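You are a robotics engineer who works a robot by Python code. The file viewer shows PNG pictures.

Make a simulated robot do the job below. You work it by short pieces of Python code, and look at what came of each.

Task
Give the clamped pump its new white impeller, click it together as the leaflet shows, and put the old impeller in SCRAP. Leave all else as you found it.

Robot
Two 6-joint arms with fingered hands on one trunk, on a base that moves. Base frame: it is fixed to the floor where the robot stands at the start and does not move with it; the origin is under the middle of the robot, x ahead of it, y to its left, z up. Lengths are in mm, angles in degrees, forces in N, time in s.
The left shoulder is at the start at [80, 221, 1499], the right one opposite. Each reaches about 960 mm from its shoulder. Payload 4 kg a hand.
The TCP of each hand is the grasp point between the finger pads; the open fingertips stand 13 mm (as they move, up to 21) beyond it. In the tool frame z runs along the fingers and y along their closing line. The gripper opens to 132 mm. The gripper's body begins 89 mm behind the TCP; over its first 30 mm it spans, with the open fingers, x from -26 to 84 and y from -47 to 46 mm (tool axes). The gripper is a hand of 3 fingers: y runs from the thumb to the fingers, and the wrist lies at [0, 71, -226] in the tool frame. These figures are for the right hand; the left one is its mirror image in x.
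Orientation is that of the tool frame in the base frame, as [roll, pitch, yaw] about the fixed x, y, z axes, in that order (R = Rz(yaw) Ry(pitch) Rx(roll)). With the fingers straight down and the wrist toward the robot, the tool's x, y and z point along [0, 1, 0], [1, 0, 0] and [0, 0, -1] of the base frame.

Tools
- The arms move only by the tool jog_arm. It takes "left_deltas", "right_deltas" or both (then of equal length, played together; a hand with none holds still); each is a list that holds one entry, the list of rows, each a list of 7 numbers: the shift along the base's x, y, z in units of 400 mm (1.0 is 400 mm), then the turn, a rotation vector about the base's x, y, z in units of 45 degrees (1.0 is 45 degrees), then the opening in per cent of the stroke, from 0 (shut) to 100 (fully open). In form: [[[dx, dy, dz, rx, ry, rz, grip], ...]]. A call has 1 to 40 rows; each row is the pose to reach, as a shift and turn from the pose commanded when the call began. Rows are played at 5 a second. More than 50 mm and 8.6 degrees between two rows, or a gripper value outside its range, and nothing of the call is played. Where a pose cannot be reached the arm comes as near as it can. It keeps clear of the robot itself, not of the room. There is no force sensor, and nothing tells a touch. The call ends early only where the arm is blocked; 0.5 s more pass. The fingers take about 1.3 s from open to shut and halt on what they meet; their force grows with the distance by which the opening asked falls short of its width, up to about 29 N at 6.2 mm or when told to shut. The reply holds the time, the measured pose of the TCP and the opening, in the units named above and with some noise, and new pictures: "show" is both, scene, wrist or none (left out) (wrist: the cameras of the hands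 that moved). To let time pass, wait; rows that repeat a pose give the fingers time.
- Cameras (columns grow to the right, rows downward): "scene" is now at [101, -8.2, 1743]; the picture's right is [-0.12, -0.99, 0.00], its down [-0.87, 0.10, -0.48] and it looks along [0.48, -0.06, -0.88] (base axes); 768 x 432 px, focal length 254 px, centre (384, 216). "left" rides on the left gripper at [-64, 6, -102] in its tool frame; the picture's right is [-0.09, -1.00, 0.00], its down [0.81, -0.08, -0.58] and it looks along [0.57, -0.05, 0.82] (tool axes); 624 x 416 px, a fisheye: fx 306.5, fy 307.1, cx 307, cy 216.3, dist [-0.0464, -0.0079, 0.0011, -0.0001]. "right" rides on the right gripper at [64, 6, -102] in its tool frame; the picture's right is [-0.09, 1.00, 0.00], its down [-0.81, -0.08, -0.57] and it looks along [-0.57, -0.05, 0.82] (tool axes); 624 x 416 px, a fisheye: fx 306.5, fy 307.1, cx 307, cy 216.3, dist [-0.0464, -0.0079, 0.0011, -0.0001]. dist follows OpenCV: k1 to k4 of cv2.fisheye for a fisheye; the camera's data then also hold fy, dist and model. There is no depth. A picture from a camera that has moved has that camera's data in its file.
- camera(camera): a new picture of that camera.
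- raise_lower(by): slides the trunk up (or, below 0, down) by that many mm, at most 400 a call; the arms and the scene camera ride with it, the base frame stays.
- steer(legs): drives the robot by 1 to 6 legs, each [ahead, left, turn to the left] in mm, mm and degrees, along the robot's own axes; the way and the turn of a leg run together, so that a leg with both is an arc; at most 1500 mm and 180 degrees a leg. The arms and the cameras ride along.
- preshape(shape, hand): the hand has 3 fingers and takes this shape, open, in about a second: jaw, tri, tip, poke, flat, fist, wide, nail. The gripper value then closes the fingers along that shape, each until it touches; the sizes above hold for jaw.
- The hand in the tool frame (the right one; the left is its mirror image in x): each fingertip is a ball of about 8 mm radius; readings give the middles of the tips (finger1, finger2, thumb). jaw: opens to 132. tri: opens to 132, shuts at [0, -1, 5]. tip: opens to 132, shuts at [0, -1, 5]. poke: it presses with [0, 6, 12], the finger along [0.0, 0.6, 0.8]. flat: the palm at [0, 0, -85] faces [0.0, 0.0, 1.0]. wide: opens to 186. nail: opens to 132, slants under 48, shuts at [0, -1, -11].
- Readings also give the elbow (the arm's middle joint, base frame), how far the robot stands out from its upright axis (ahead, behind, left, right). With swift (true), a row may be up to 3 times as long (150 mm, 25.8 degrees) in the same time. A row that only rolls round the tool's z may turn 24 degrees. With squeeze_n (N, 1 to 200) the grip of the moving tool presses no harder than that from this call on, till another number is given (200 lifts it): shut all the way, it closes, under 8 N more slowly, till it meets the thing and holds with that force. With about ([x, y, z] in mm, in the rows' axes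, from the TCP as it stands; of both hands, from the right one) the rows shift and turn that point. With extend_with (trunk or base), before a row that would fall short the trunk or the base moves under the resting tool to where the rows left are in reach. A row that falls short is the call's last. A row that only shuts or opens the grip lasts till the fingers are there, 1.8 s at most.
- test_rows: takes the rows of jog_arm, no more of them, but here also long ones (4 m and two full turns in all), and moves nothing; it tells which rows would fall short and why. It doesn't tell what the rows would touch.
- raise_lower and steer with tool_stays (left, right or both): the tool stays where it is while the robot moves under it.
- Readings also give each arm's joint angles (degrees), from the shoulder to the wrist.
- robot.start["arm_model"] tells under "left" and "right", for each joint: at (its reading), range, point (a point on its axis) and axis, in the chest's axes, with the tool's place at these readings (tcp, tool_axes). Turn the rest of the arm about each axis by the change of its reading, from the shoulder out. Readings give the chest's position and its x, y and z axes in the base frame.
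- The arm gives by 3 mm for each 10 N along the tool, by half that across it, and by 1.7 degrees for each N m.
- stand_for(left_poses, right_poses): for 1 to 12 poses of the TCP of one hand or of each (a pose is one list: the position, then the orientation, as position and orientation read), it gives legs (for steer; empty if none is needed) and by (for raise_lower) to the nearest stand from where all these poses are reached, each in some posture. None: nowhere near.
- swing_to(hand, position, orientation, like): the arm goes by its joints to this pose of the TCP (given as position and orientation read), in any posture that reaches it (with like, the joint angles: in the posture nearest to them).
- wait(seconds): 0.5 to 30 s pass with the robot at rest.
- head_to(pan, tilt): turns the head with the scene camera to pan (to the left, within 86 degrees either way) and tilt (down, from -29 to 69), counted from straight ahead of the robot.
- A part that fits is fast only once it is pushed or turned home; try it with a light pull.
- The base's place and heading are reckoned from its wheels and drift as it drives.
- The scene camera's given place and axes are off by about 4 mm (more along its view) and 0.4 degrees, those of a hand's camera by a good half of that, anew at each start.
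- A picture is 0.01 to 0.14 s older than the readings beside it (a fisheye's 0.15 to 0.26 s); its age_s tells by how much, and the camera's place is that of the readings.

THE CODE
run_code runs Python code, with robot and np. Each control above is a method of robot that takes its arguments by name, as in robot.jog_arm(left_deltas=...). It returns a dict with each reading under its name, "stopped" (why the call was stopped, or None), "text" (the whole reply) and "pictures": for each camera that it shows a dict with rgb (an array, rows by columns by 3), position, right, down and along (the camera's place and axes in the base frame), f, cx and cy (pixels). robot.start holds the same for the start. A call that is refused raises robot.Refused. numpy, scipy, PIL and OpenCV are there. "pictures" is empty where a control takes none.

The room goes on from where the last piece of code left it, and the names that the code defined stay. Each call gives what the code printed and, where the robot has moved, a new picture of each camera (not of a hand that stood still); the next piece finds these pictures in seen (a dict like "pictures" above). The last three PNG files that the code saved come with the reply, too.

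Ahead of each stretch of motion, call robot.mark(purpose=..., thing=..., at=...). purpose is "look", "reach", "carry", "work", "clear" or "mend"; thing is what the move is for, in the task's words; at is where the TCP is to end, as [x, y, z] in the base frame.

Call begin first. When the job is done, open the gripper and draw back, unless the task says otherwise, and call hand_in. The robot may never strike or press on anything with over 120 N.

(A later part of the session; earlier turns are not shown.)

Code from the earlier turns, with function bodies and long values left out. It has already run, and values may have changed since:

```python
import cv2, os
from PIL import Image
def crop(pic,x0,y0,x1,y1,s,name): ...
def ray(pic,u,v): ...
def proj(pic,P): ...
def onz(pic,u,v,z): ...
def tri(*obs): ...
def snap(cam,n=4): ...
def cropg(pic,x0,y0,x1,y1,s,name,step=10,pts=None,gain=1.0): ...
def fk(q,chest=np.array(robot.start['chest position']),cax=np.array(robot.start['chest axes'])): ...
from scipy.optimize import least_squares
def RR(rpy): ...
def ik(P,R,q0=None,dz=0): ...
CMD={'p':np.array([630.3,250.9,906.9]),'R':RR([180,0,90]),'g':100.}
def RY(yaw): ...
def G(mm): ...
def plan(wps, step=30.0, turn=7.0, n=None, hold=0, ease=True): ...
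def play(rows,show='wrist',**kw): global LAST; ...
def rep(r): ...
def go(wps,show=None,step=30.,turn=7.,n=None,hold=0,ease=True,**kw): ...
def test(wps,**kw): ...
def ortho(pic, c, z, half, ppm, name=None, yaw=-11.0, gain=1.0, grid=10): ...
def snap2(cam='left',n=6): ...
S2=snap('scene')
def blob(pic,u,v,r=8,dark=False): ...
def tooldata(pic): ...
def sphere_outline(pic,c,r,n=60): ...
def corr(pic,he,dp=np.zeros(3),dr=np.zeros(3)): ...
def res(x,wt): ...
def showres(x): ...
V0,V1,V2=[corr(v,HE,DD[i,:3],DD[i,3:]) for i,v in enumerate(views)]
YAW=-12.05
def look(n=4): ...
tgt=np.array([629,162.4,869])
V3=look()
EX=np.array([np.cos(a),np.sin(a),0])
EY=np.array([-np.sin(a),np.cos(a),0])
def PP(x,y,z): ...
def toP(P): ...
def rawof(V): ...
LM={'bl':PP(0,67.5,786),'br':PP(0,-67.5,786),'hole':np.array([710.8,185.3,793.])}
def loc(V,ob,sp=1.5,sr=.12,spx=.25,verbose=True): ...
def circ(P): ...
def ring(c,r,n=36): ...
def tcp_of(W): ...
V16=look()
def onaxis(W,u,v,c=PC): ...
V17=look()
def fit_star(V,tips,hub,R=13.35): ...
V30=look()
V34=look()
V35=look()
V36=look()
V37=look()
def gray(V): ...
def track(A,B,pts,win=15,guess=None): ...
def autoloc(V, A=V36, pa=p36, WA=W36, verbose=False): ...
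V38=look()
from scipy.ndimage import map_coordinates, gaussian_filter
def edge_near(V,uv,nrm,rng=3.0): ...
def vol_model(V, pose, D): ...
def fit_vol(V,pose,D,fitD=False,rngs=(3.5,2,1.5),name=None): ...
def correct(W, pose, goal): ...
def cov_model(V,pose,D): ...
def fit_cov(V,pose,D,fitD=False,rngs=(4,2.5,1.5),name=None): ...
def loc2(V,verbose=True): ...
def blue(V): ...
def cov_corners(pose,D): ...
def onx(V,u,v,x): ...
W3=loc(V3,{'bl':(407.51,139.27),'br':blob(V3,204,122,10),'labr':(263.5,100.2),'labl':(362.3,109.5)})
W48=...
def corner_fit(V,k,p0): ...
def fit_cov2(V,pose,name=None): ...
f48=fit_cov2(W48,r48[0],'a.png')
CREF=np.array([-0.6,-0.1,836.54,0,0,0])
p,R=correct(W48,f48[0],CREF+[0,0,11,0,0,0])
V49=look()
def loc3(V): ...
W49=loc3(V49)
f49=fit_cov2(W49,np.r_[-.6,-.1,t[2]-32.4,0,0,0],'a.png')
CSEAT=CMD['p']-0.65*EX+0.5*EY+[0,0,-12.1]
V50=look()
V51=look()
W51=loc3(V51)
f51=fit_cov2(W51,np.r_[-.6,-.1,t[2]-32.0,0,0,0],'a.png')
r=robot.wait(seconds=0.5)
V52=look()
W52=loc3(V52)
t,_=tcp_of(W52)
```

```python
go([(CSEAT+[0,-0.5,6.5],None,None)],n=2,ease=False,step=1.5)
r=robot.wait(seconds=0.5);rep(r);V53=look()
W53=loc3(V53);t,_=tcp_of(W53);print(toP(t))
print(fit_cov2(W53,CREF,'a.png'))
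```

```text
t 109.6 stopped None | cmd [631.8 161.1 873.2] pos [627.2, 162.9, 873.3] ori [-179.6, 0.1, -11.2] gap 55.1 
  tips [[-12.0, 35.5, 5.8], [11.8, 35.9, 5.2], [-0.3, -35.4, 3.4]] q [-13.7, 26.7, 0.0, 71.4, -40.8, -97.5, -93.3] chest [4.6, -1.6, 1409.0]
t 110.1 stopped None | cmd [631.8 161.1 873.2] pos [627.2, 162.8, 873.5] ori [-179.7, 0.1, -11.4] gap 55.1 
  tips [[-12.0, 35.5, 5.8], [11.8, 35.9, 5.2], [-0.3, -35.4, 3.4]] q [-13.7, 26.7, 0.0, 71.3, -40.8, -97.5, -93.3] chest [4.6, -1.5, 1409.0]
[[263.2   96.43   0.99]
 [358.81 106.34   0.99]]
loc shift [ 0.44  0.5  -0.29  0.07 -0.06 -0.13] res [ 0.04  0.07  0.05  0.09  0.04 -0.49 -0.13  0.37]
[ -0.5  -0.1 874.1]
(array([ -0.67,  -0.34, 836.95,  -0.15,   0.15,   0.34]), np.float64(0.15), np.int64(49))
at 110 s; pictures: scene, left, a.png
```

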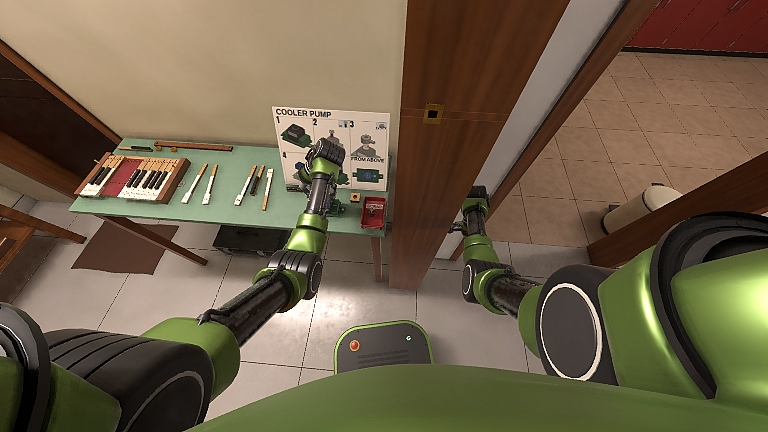

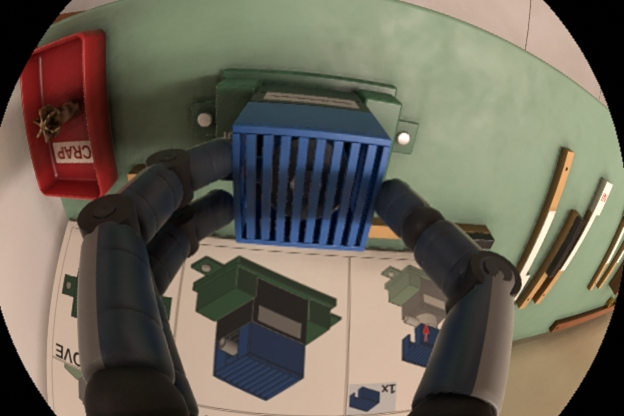

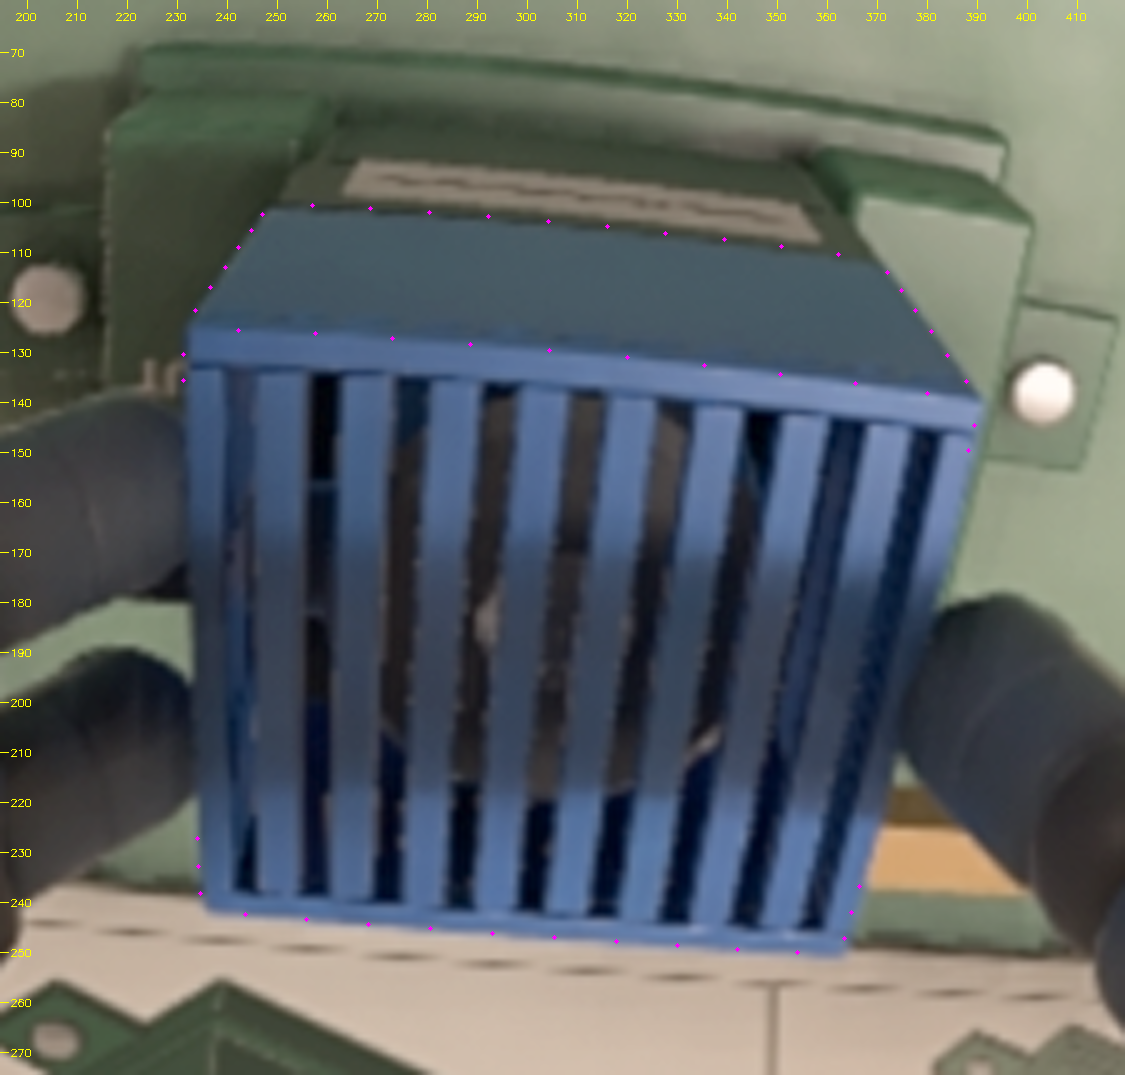

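```python
def fit_arc(V,c,R,z,angs,rng=2.0,dark=False):
    c=np.array(c,float)
    for it in range(3):
        cam=toP(V['position']);a0=np.arctan2(cam[1],cam[0]);A=np.radians(angs)+a0
        def model(c,R):
            P=np.array([PP(c[0]+R*np.cos(a),c[1]+R*np.sin(a),z) for a in A]);T=np.array([-np.sin(a)*EX+np.cos(a)*EY for a in A])
            uv=proj(V,P);tt=proj(V,P+.1*T)-uv;tt/=np.linalg.norm(tt,axis=1)[:,None];return uv,np.c_[-tt[:,1],tt[:,0]]
        uv,n=model(c,R)
        if dark:
            img=V['rgb'].astype(float).sum(2);s_=np.arange(-rng,rng+.01,.05);E=[];w=[]
            for p,nn in zip(uv,n):
                q=p+s_[:,None]*nn;pr=map_coordinates(img,[q[:,1],q[:,0]],order=3,prefilter=False);i=pr.argmin();E.append(p+s_[i]*nn);w.append(9 if 0<i<len(s_)-1 else 0)
            E=np.array(E);w=np.array(w)
        else: E,w=edge_near(V,uv,n,rng)
        ok=w>4
        s=least_squares(lambda x:((lambda u,nn:((u-E)*nn).sum(1)[ok])(*model(x[:2],x[2]))),np.r_[c,R],loss='soft_l1',f_scale=.3);c=s.x[:2];R=s.x[2]
    lat=np.array([np.sin(a0),-np.cos(a0)]);dep=np.array([np.cos(a0),np.sin(a0)])
    return round(c@lat,2),round(c@dep,2),round(R,2),round(c@dep+R,2),int(ok.sum())
for n,V in (('old16',V16),('old17',V17),('reseat',V30),('pressed34',V34),('pressed35',V35),('pinch',V36),('lift',V37),('final',V38)):
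    Wv,_=autoloc(V)
    b=fit_arc(Wv,[0,0],14.6,844,np.arange(-56,57,4),dark=True);d=fit_arc(Wv,[0,0],13.3,848.5,np.arange(-72,73,4),rng=3)
    print(n,'boss lat,dep,R,near',b,'disc',d,'rel lat',round(d[0]-b[0],2),'rel near',round(d[3]-b[3],2))
```

```text
old16 boss lat,dep,R,near (np.float64(0.47), np.float64(0.22), np.float64(14.7), np.float64(14.92), 29) disc (np.float64(0.13), np.float64(-0.26), np.float64(13.01), np.float64(12.75), 37) rel lat -0.34 rel near -2.17
old17 boss lat,dep,R,near (np.float64(0.32), np.float64(-0.15), np.float64(14.91), np.float64(14.76), 29) disc (np.float64(0.21), np.float64(-0.35), np.float64(12.91), np.float64(12.56), 37) rel lat -0.11 rel near -2.2
reseat boss lat,dep,R,near (np.float64(0.3), np.float64(0.04), np.float64(14.67), np.float64(14.71), 29) disc (np.float64(-0.25), np.float64(-0.61), np.float64(12.96), np.float64(12.35), 37) rel lat -0.55 rel near -2.36
pressed34 boss lat,dep,R,near (np.float64(0.2), np.float64(0.06), np.float64(14.63), np.float64(14.69), 29) disc (np.float64(-0.51), np.float64(-0.61), np.float64(13.17), np.float64(12.56), 32) rel lat -0.71 rel near -2.13
pressed35 boss lat,dep,R,near (np.float64(0.34), np.float64(-0.04), np.float64(14.71), np.float64(14.67), 28) disc (np.float64(-0.29), np.float64(-0.47), np.float64(12.98), np.float64(12.51), 37) rel lat -0.63 rel near -2.16
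pinch boss lat,dep,R,near (np.float64(0.49), np.float64(0.41), np.float64(14.36), np.float64(14.77), 24) disc (np.float64(1.4), np.float64(0.28), np.float64(12.63), np.float64(12.91), 31) rel lat 0.91 rel near -1.86
lift boss lat,dep,R,near (np.float64(0.32), np.float64(-0.18), np.float64(14.85), np.float64(14.67), 26) disc (np.float64(2.02), np.float64(0.82), np.float64(11.58), np.float64(12.4), 37) rel lat 1.7 rel near -2.27
final boss lat,dep,R,near (np.float64(0.37), np.float64(0.14), np.float64(14.6), np.float64(14.74), 29) disc (np.float64(-0.26), np.float64(-0.65), np.float64(13.16), np.float64(12.51), 37) rel lat -0.63 rel near -2.23
at 110 s; pictures: none, as the robot has not moved
```

```python
robot.mark(purpose='clear',thing='blue cover',at=PP(0,0,874).round(1).tolist())
play([[0,0,0,0,0,0,G(84)]],None,squeeze_n=200)
V54=look(8)
W54=loc3(V54);print(toP(tcp_of(W54)[0]));print(fit_cov2(W54,CREF,'a.png'))
W3b=loc3(V3);print('V3 again',fit_cov2(W3b,CREF))
W2b=loc2(V2);print('V2',fit_cov2(W2b,CREF))
# bars of the grille against the bolts' line, a check that is free of the outline's bias
def yaw_bars(W):
    im=ortho(W,PP(-.6,0,0),873.6,24,8,None,YAW,1.0,0).astype(float)[...,2]
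    rows=[im[i:i+30].mean(0) for i in range(20,340,40)];k=np.arange(im.shape[1]);ph=[]
    sp=np.abs(np.fft.rfft((rows[3]-rows[3].mean())*np.hanning(len(k)),16384));f=(sp[200:].argmax()+200)/16384
    for r_ in rows: ph.append(np.angle(((r_-r_.mean())*np.hanning(len(k))*np.exp(-2j*np.pi*f*(k-len(k)/2))).sum()))
    y=np.unwrap(ph)/(2*np.pi*f)/8;x=-(np.arange(20,340,40)+15-192)/8;c_=np.polyfit(x,y,1);return round(1/f/8,3),round(np.degrees(c_[0]),2),round(c_[1],2)
for n,W in (('V2',W2b),('V3',W3b),('V51',W51),('V53',W53),('V54',W54)): print(n,yaw_bars(W))
```

```text
t 111.3 stopped None | cmd [631.8 161.1 873.2] pos [628.9, 162.2, 874.9] ori [-179.7, 0.0, -11.4] gap 84.4 
  tips [[-12.2, 50.7, 6.5], [11.5, 50.0, 4.2], [0.0, -50.9, 3.8]] q [-13.7, 26.8, 0.0, 71.4, -40.8, -97.6, -93.4] chest [4.3, -1.8, 1409.0]
[[264.17  95.86   0.99]
 [359.46 105.74   0.99]]
loc shift [ 0.08 -0.47 -0.91  0.03 -0.04 -0.09] res [ 0.07 -0.01  0.    0.14  0.11 -0.48 -0.2   0.38]
[ -0.4  -0.5 874.9]
(array([ -0.75,  -0.39, 836.92,  -0.21,   0.21,   0.26]), np.float64(0.13), np.int64(50))
[[263.49  98.19   1.  ]
 [362.3  107.48   1.  ]]
loc shift [-0.13 -0.02  0.32  0.03 -0.02 -0.1 ] res [ 0.14 -0.04 -0.09  0.09  0.17 -0.45 -0.23  0.41]
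V3 again (array([ -0.66,  -0.13, 836.55,  -0.01,  -0.  ,  -0.05]), np.float64(0.13), np.int64(50))
loc shift [-0.51  0.11 -0.3   0.    0.02 -0.  ] res [-0.01 -0.01  0.01 -0.01]
V2 (array([ -0.89,  -0.78, 837.79,  -0.9 ,   0.06,  -0.34]), np.float64(0.14), np.int64(51))
V2 (np.float64(6.282), np.float64(-0.08), np.float64(-3.08))
V3 (np.float64(6.244), np.float64(-0.26), np.float64(-2.97))
V51 (np.float64(6.206), np.float64(0.35), np.float64(-3.14))
V53 (np.float64(6.244), np.float64(0.36), np.float64(-3.03))
V54 (np.float64(6.244), np.float64(0.43), np.float64(-3.09))
at 111 s; pictures: scene, left, a.png
```

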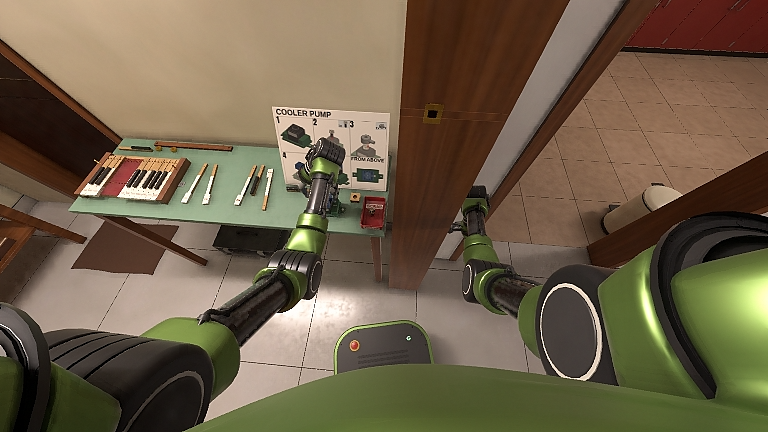

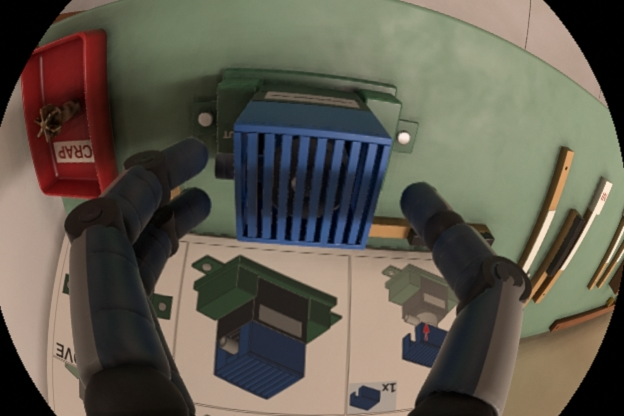

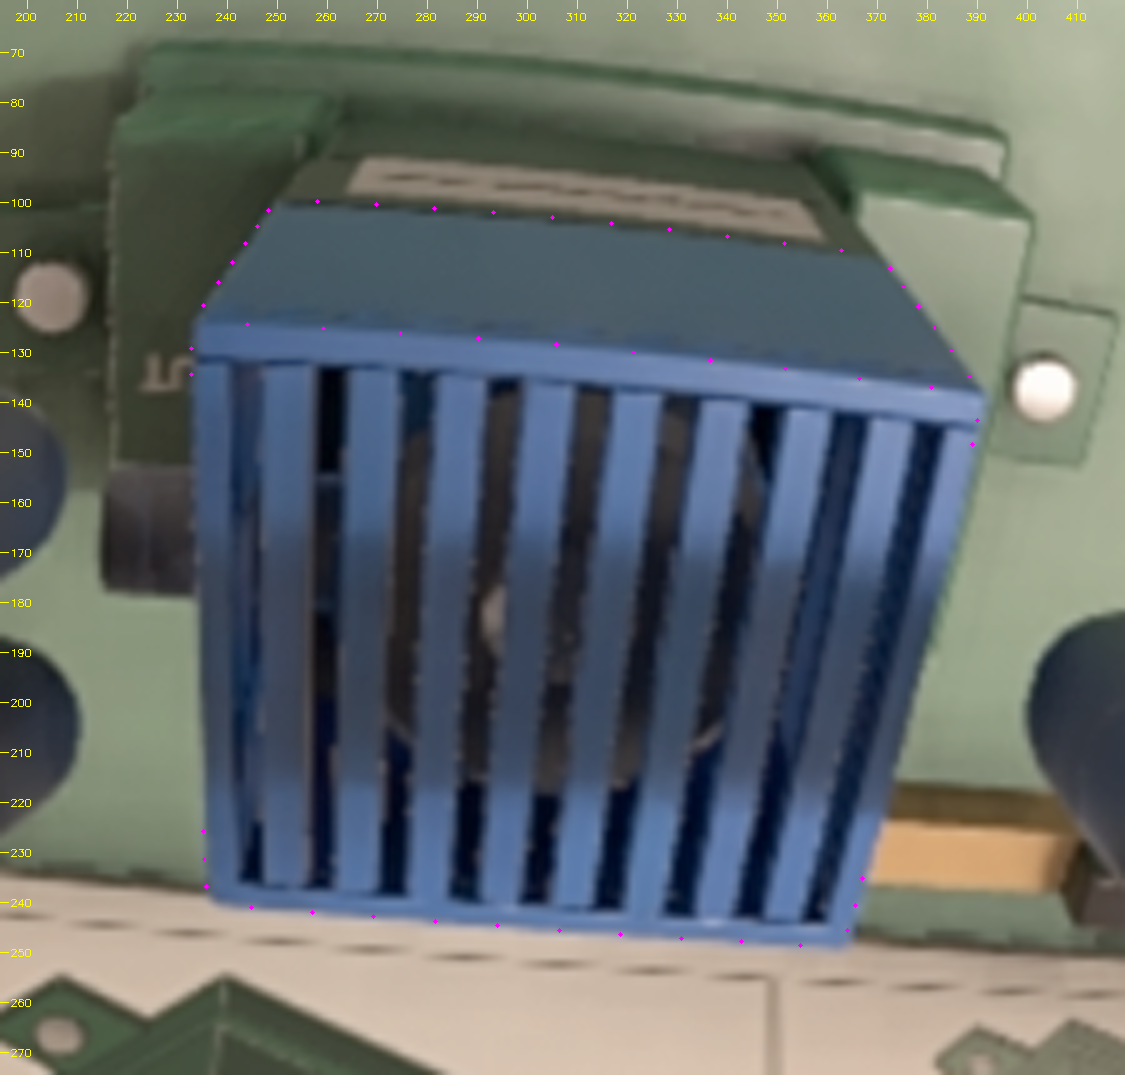

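```python
endp=np.array([590,250,985.])
robot.mark(purpose='clear',thing='pump',at=endp.tolist())
W=[(CMD['p']+[0,0,35],None,G(100)),(endp,None,100)]
test(W);go(W,step=28)
V55=look();S55=snap('scene')
cropg(V55,60,20,460,260,3,'a.png',0,gain=1.3)
a=np.vstack([cv2.resize(S2['rgb'][125:245,60:400],None,fx=3.5,fy=3.5,interpolation=cv2.INTER_CUBIC),cv2.resize(S55['rgb'][125:245,60:400],None,fx=3.5,fy=3.5,interpolation=cv2.INTER_CUBIC)]);Image.fromarray(a).save('b.png')
```

```text
7 every row is in reach
left fingertips at the last pose, as now bent (base frame): [[565.0, 204.0, 981.0], [588.0, 199.0, 982.0], [596.0, 300.0, 983.0]]
t 113.4 stopped None | cmd [590. 250. 985.] pos [585.6, 251.5, 988.0] ori [-179.7, -0.1, -11.4] gap 131.8 
  tips [[-12.4, 74.2, 6.2], [12.2, 74.0, 4.5], [-0.1, -74.7, 4.5]] q [-4.6, 21.9, 0.0, 98.4, -42.5, -108.3, -115.0] chest [3.3, -0.1, 1408.9]
at 113 s; pictures: scene, left, a.png, b.png
```

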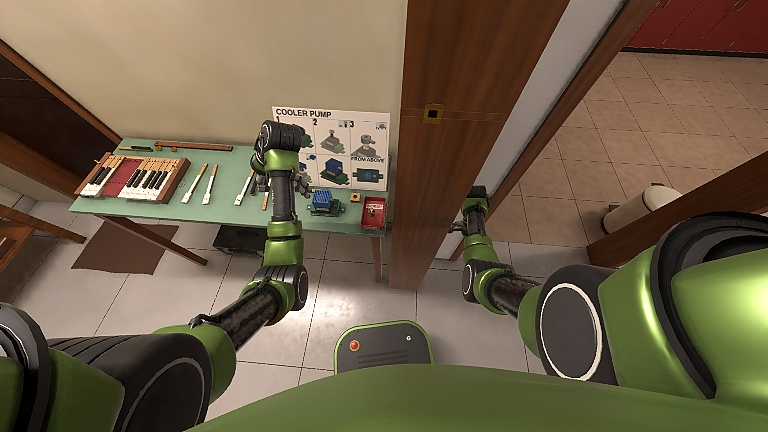

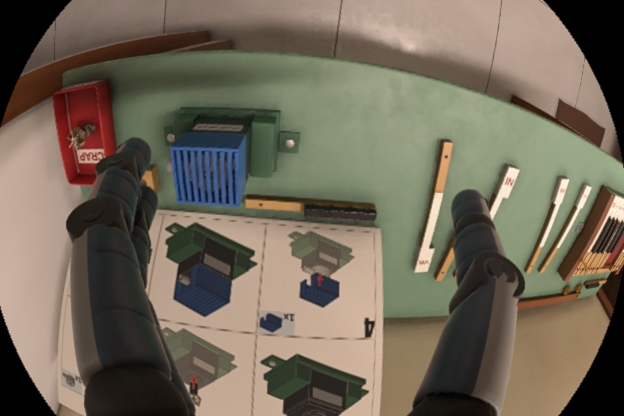

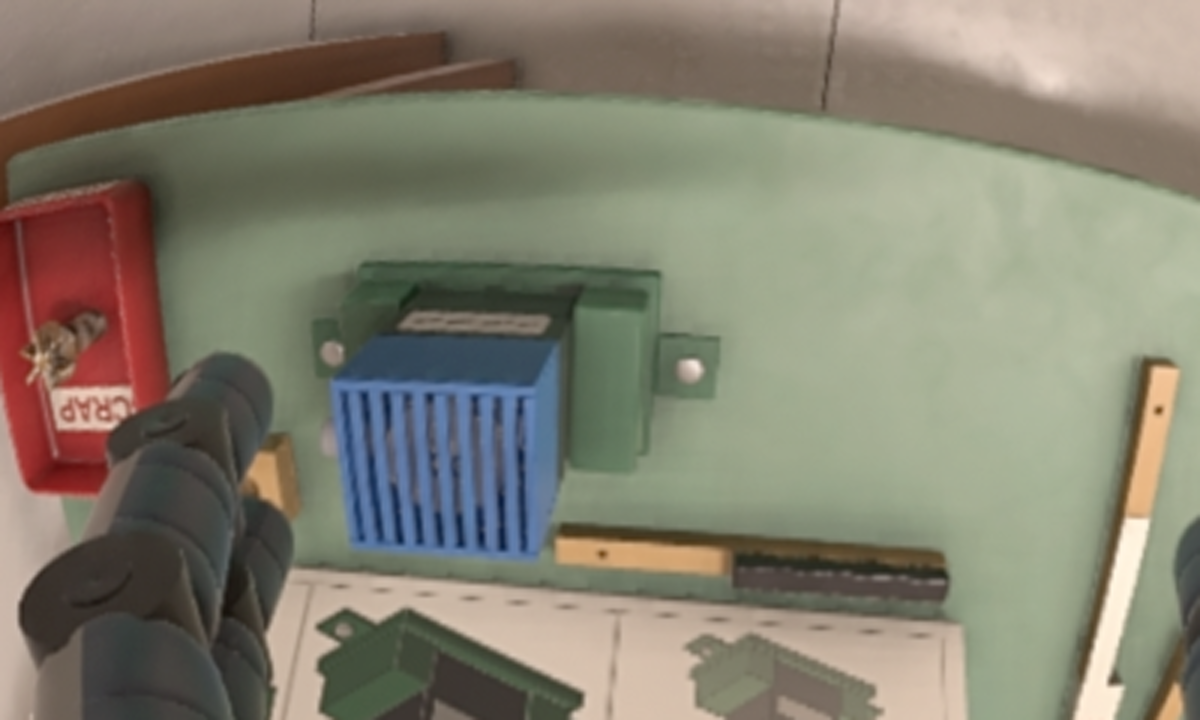

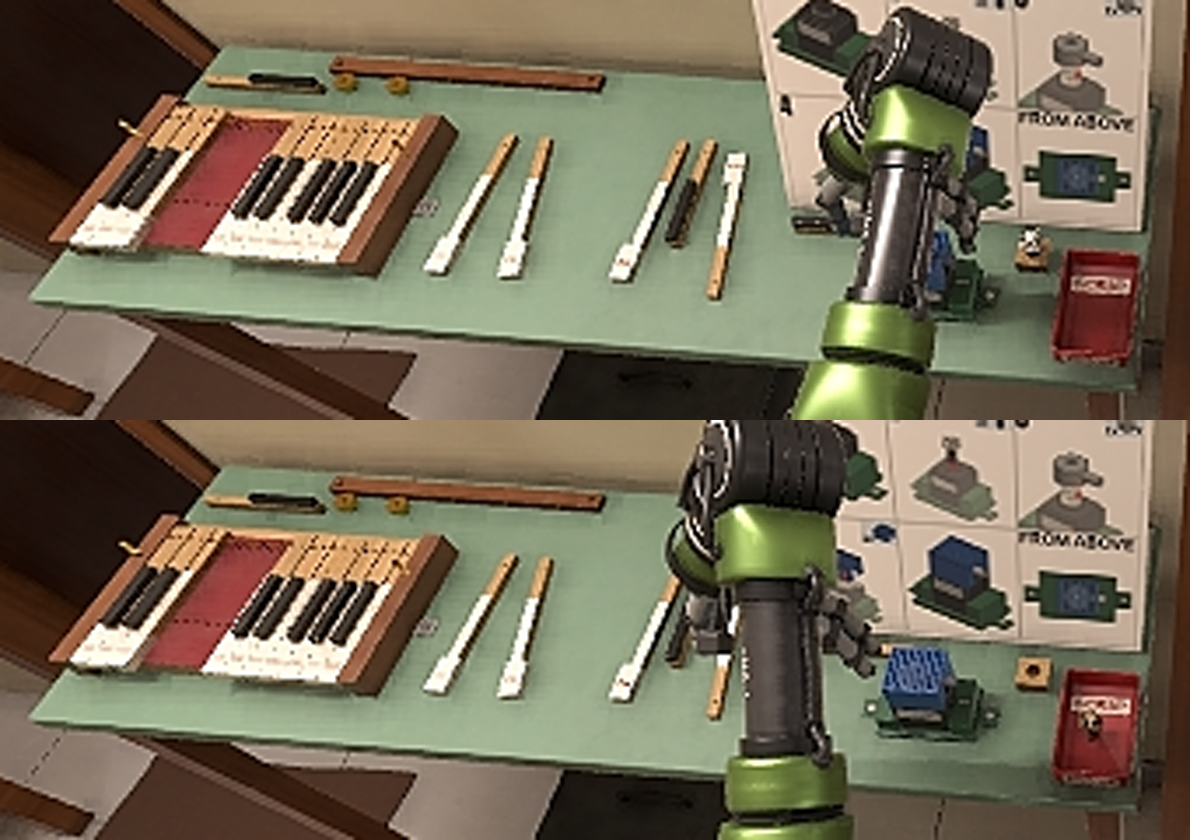

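Request:
hand_in()

```text
Handed in.
```

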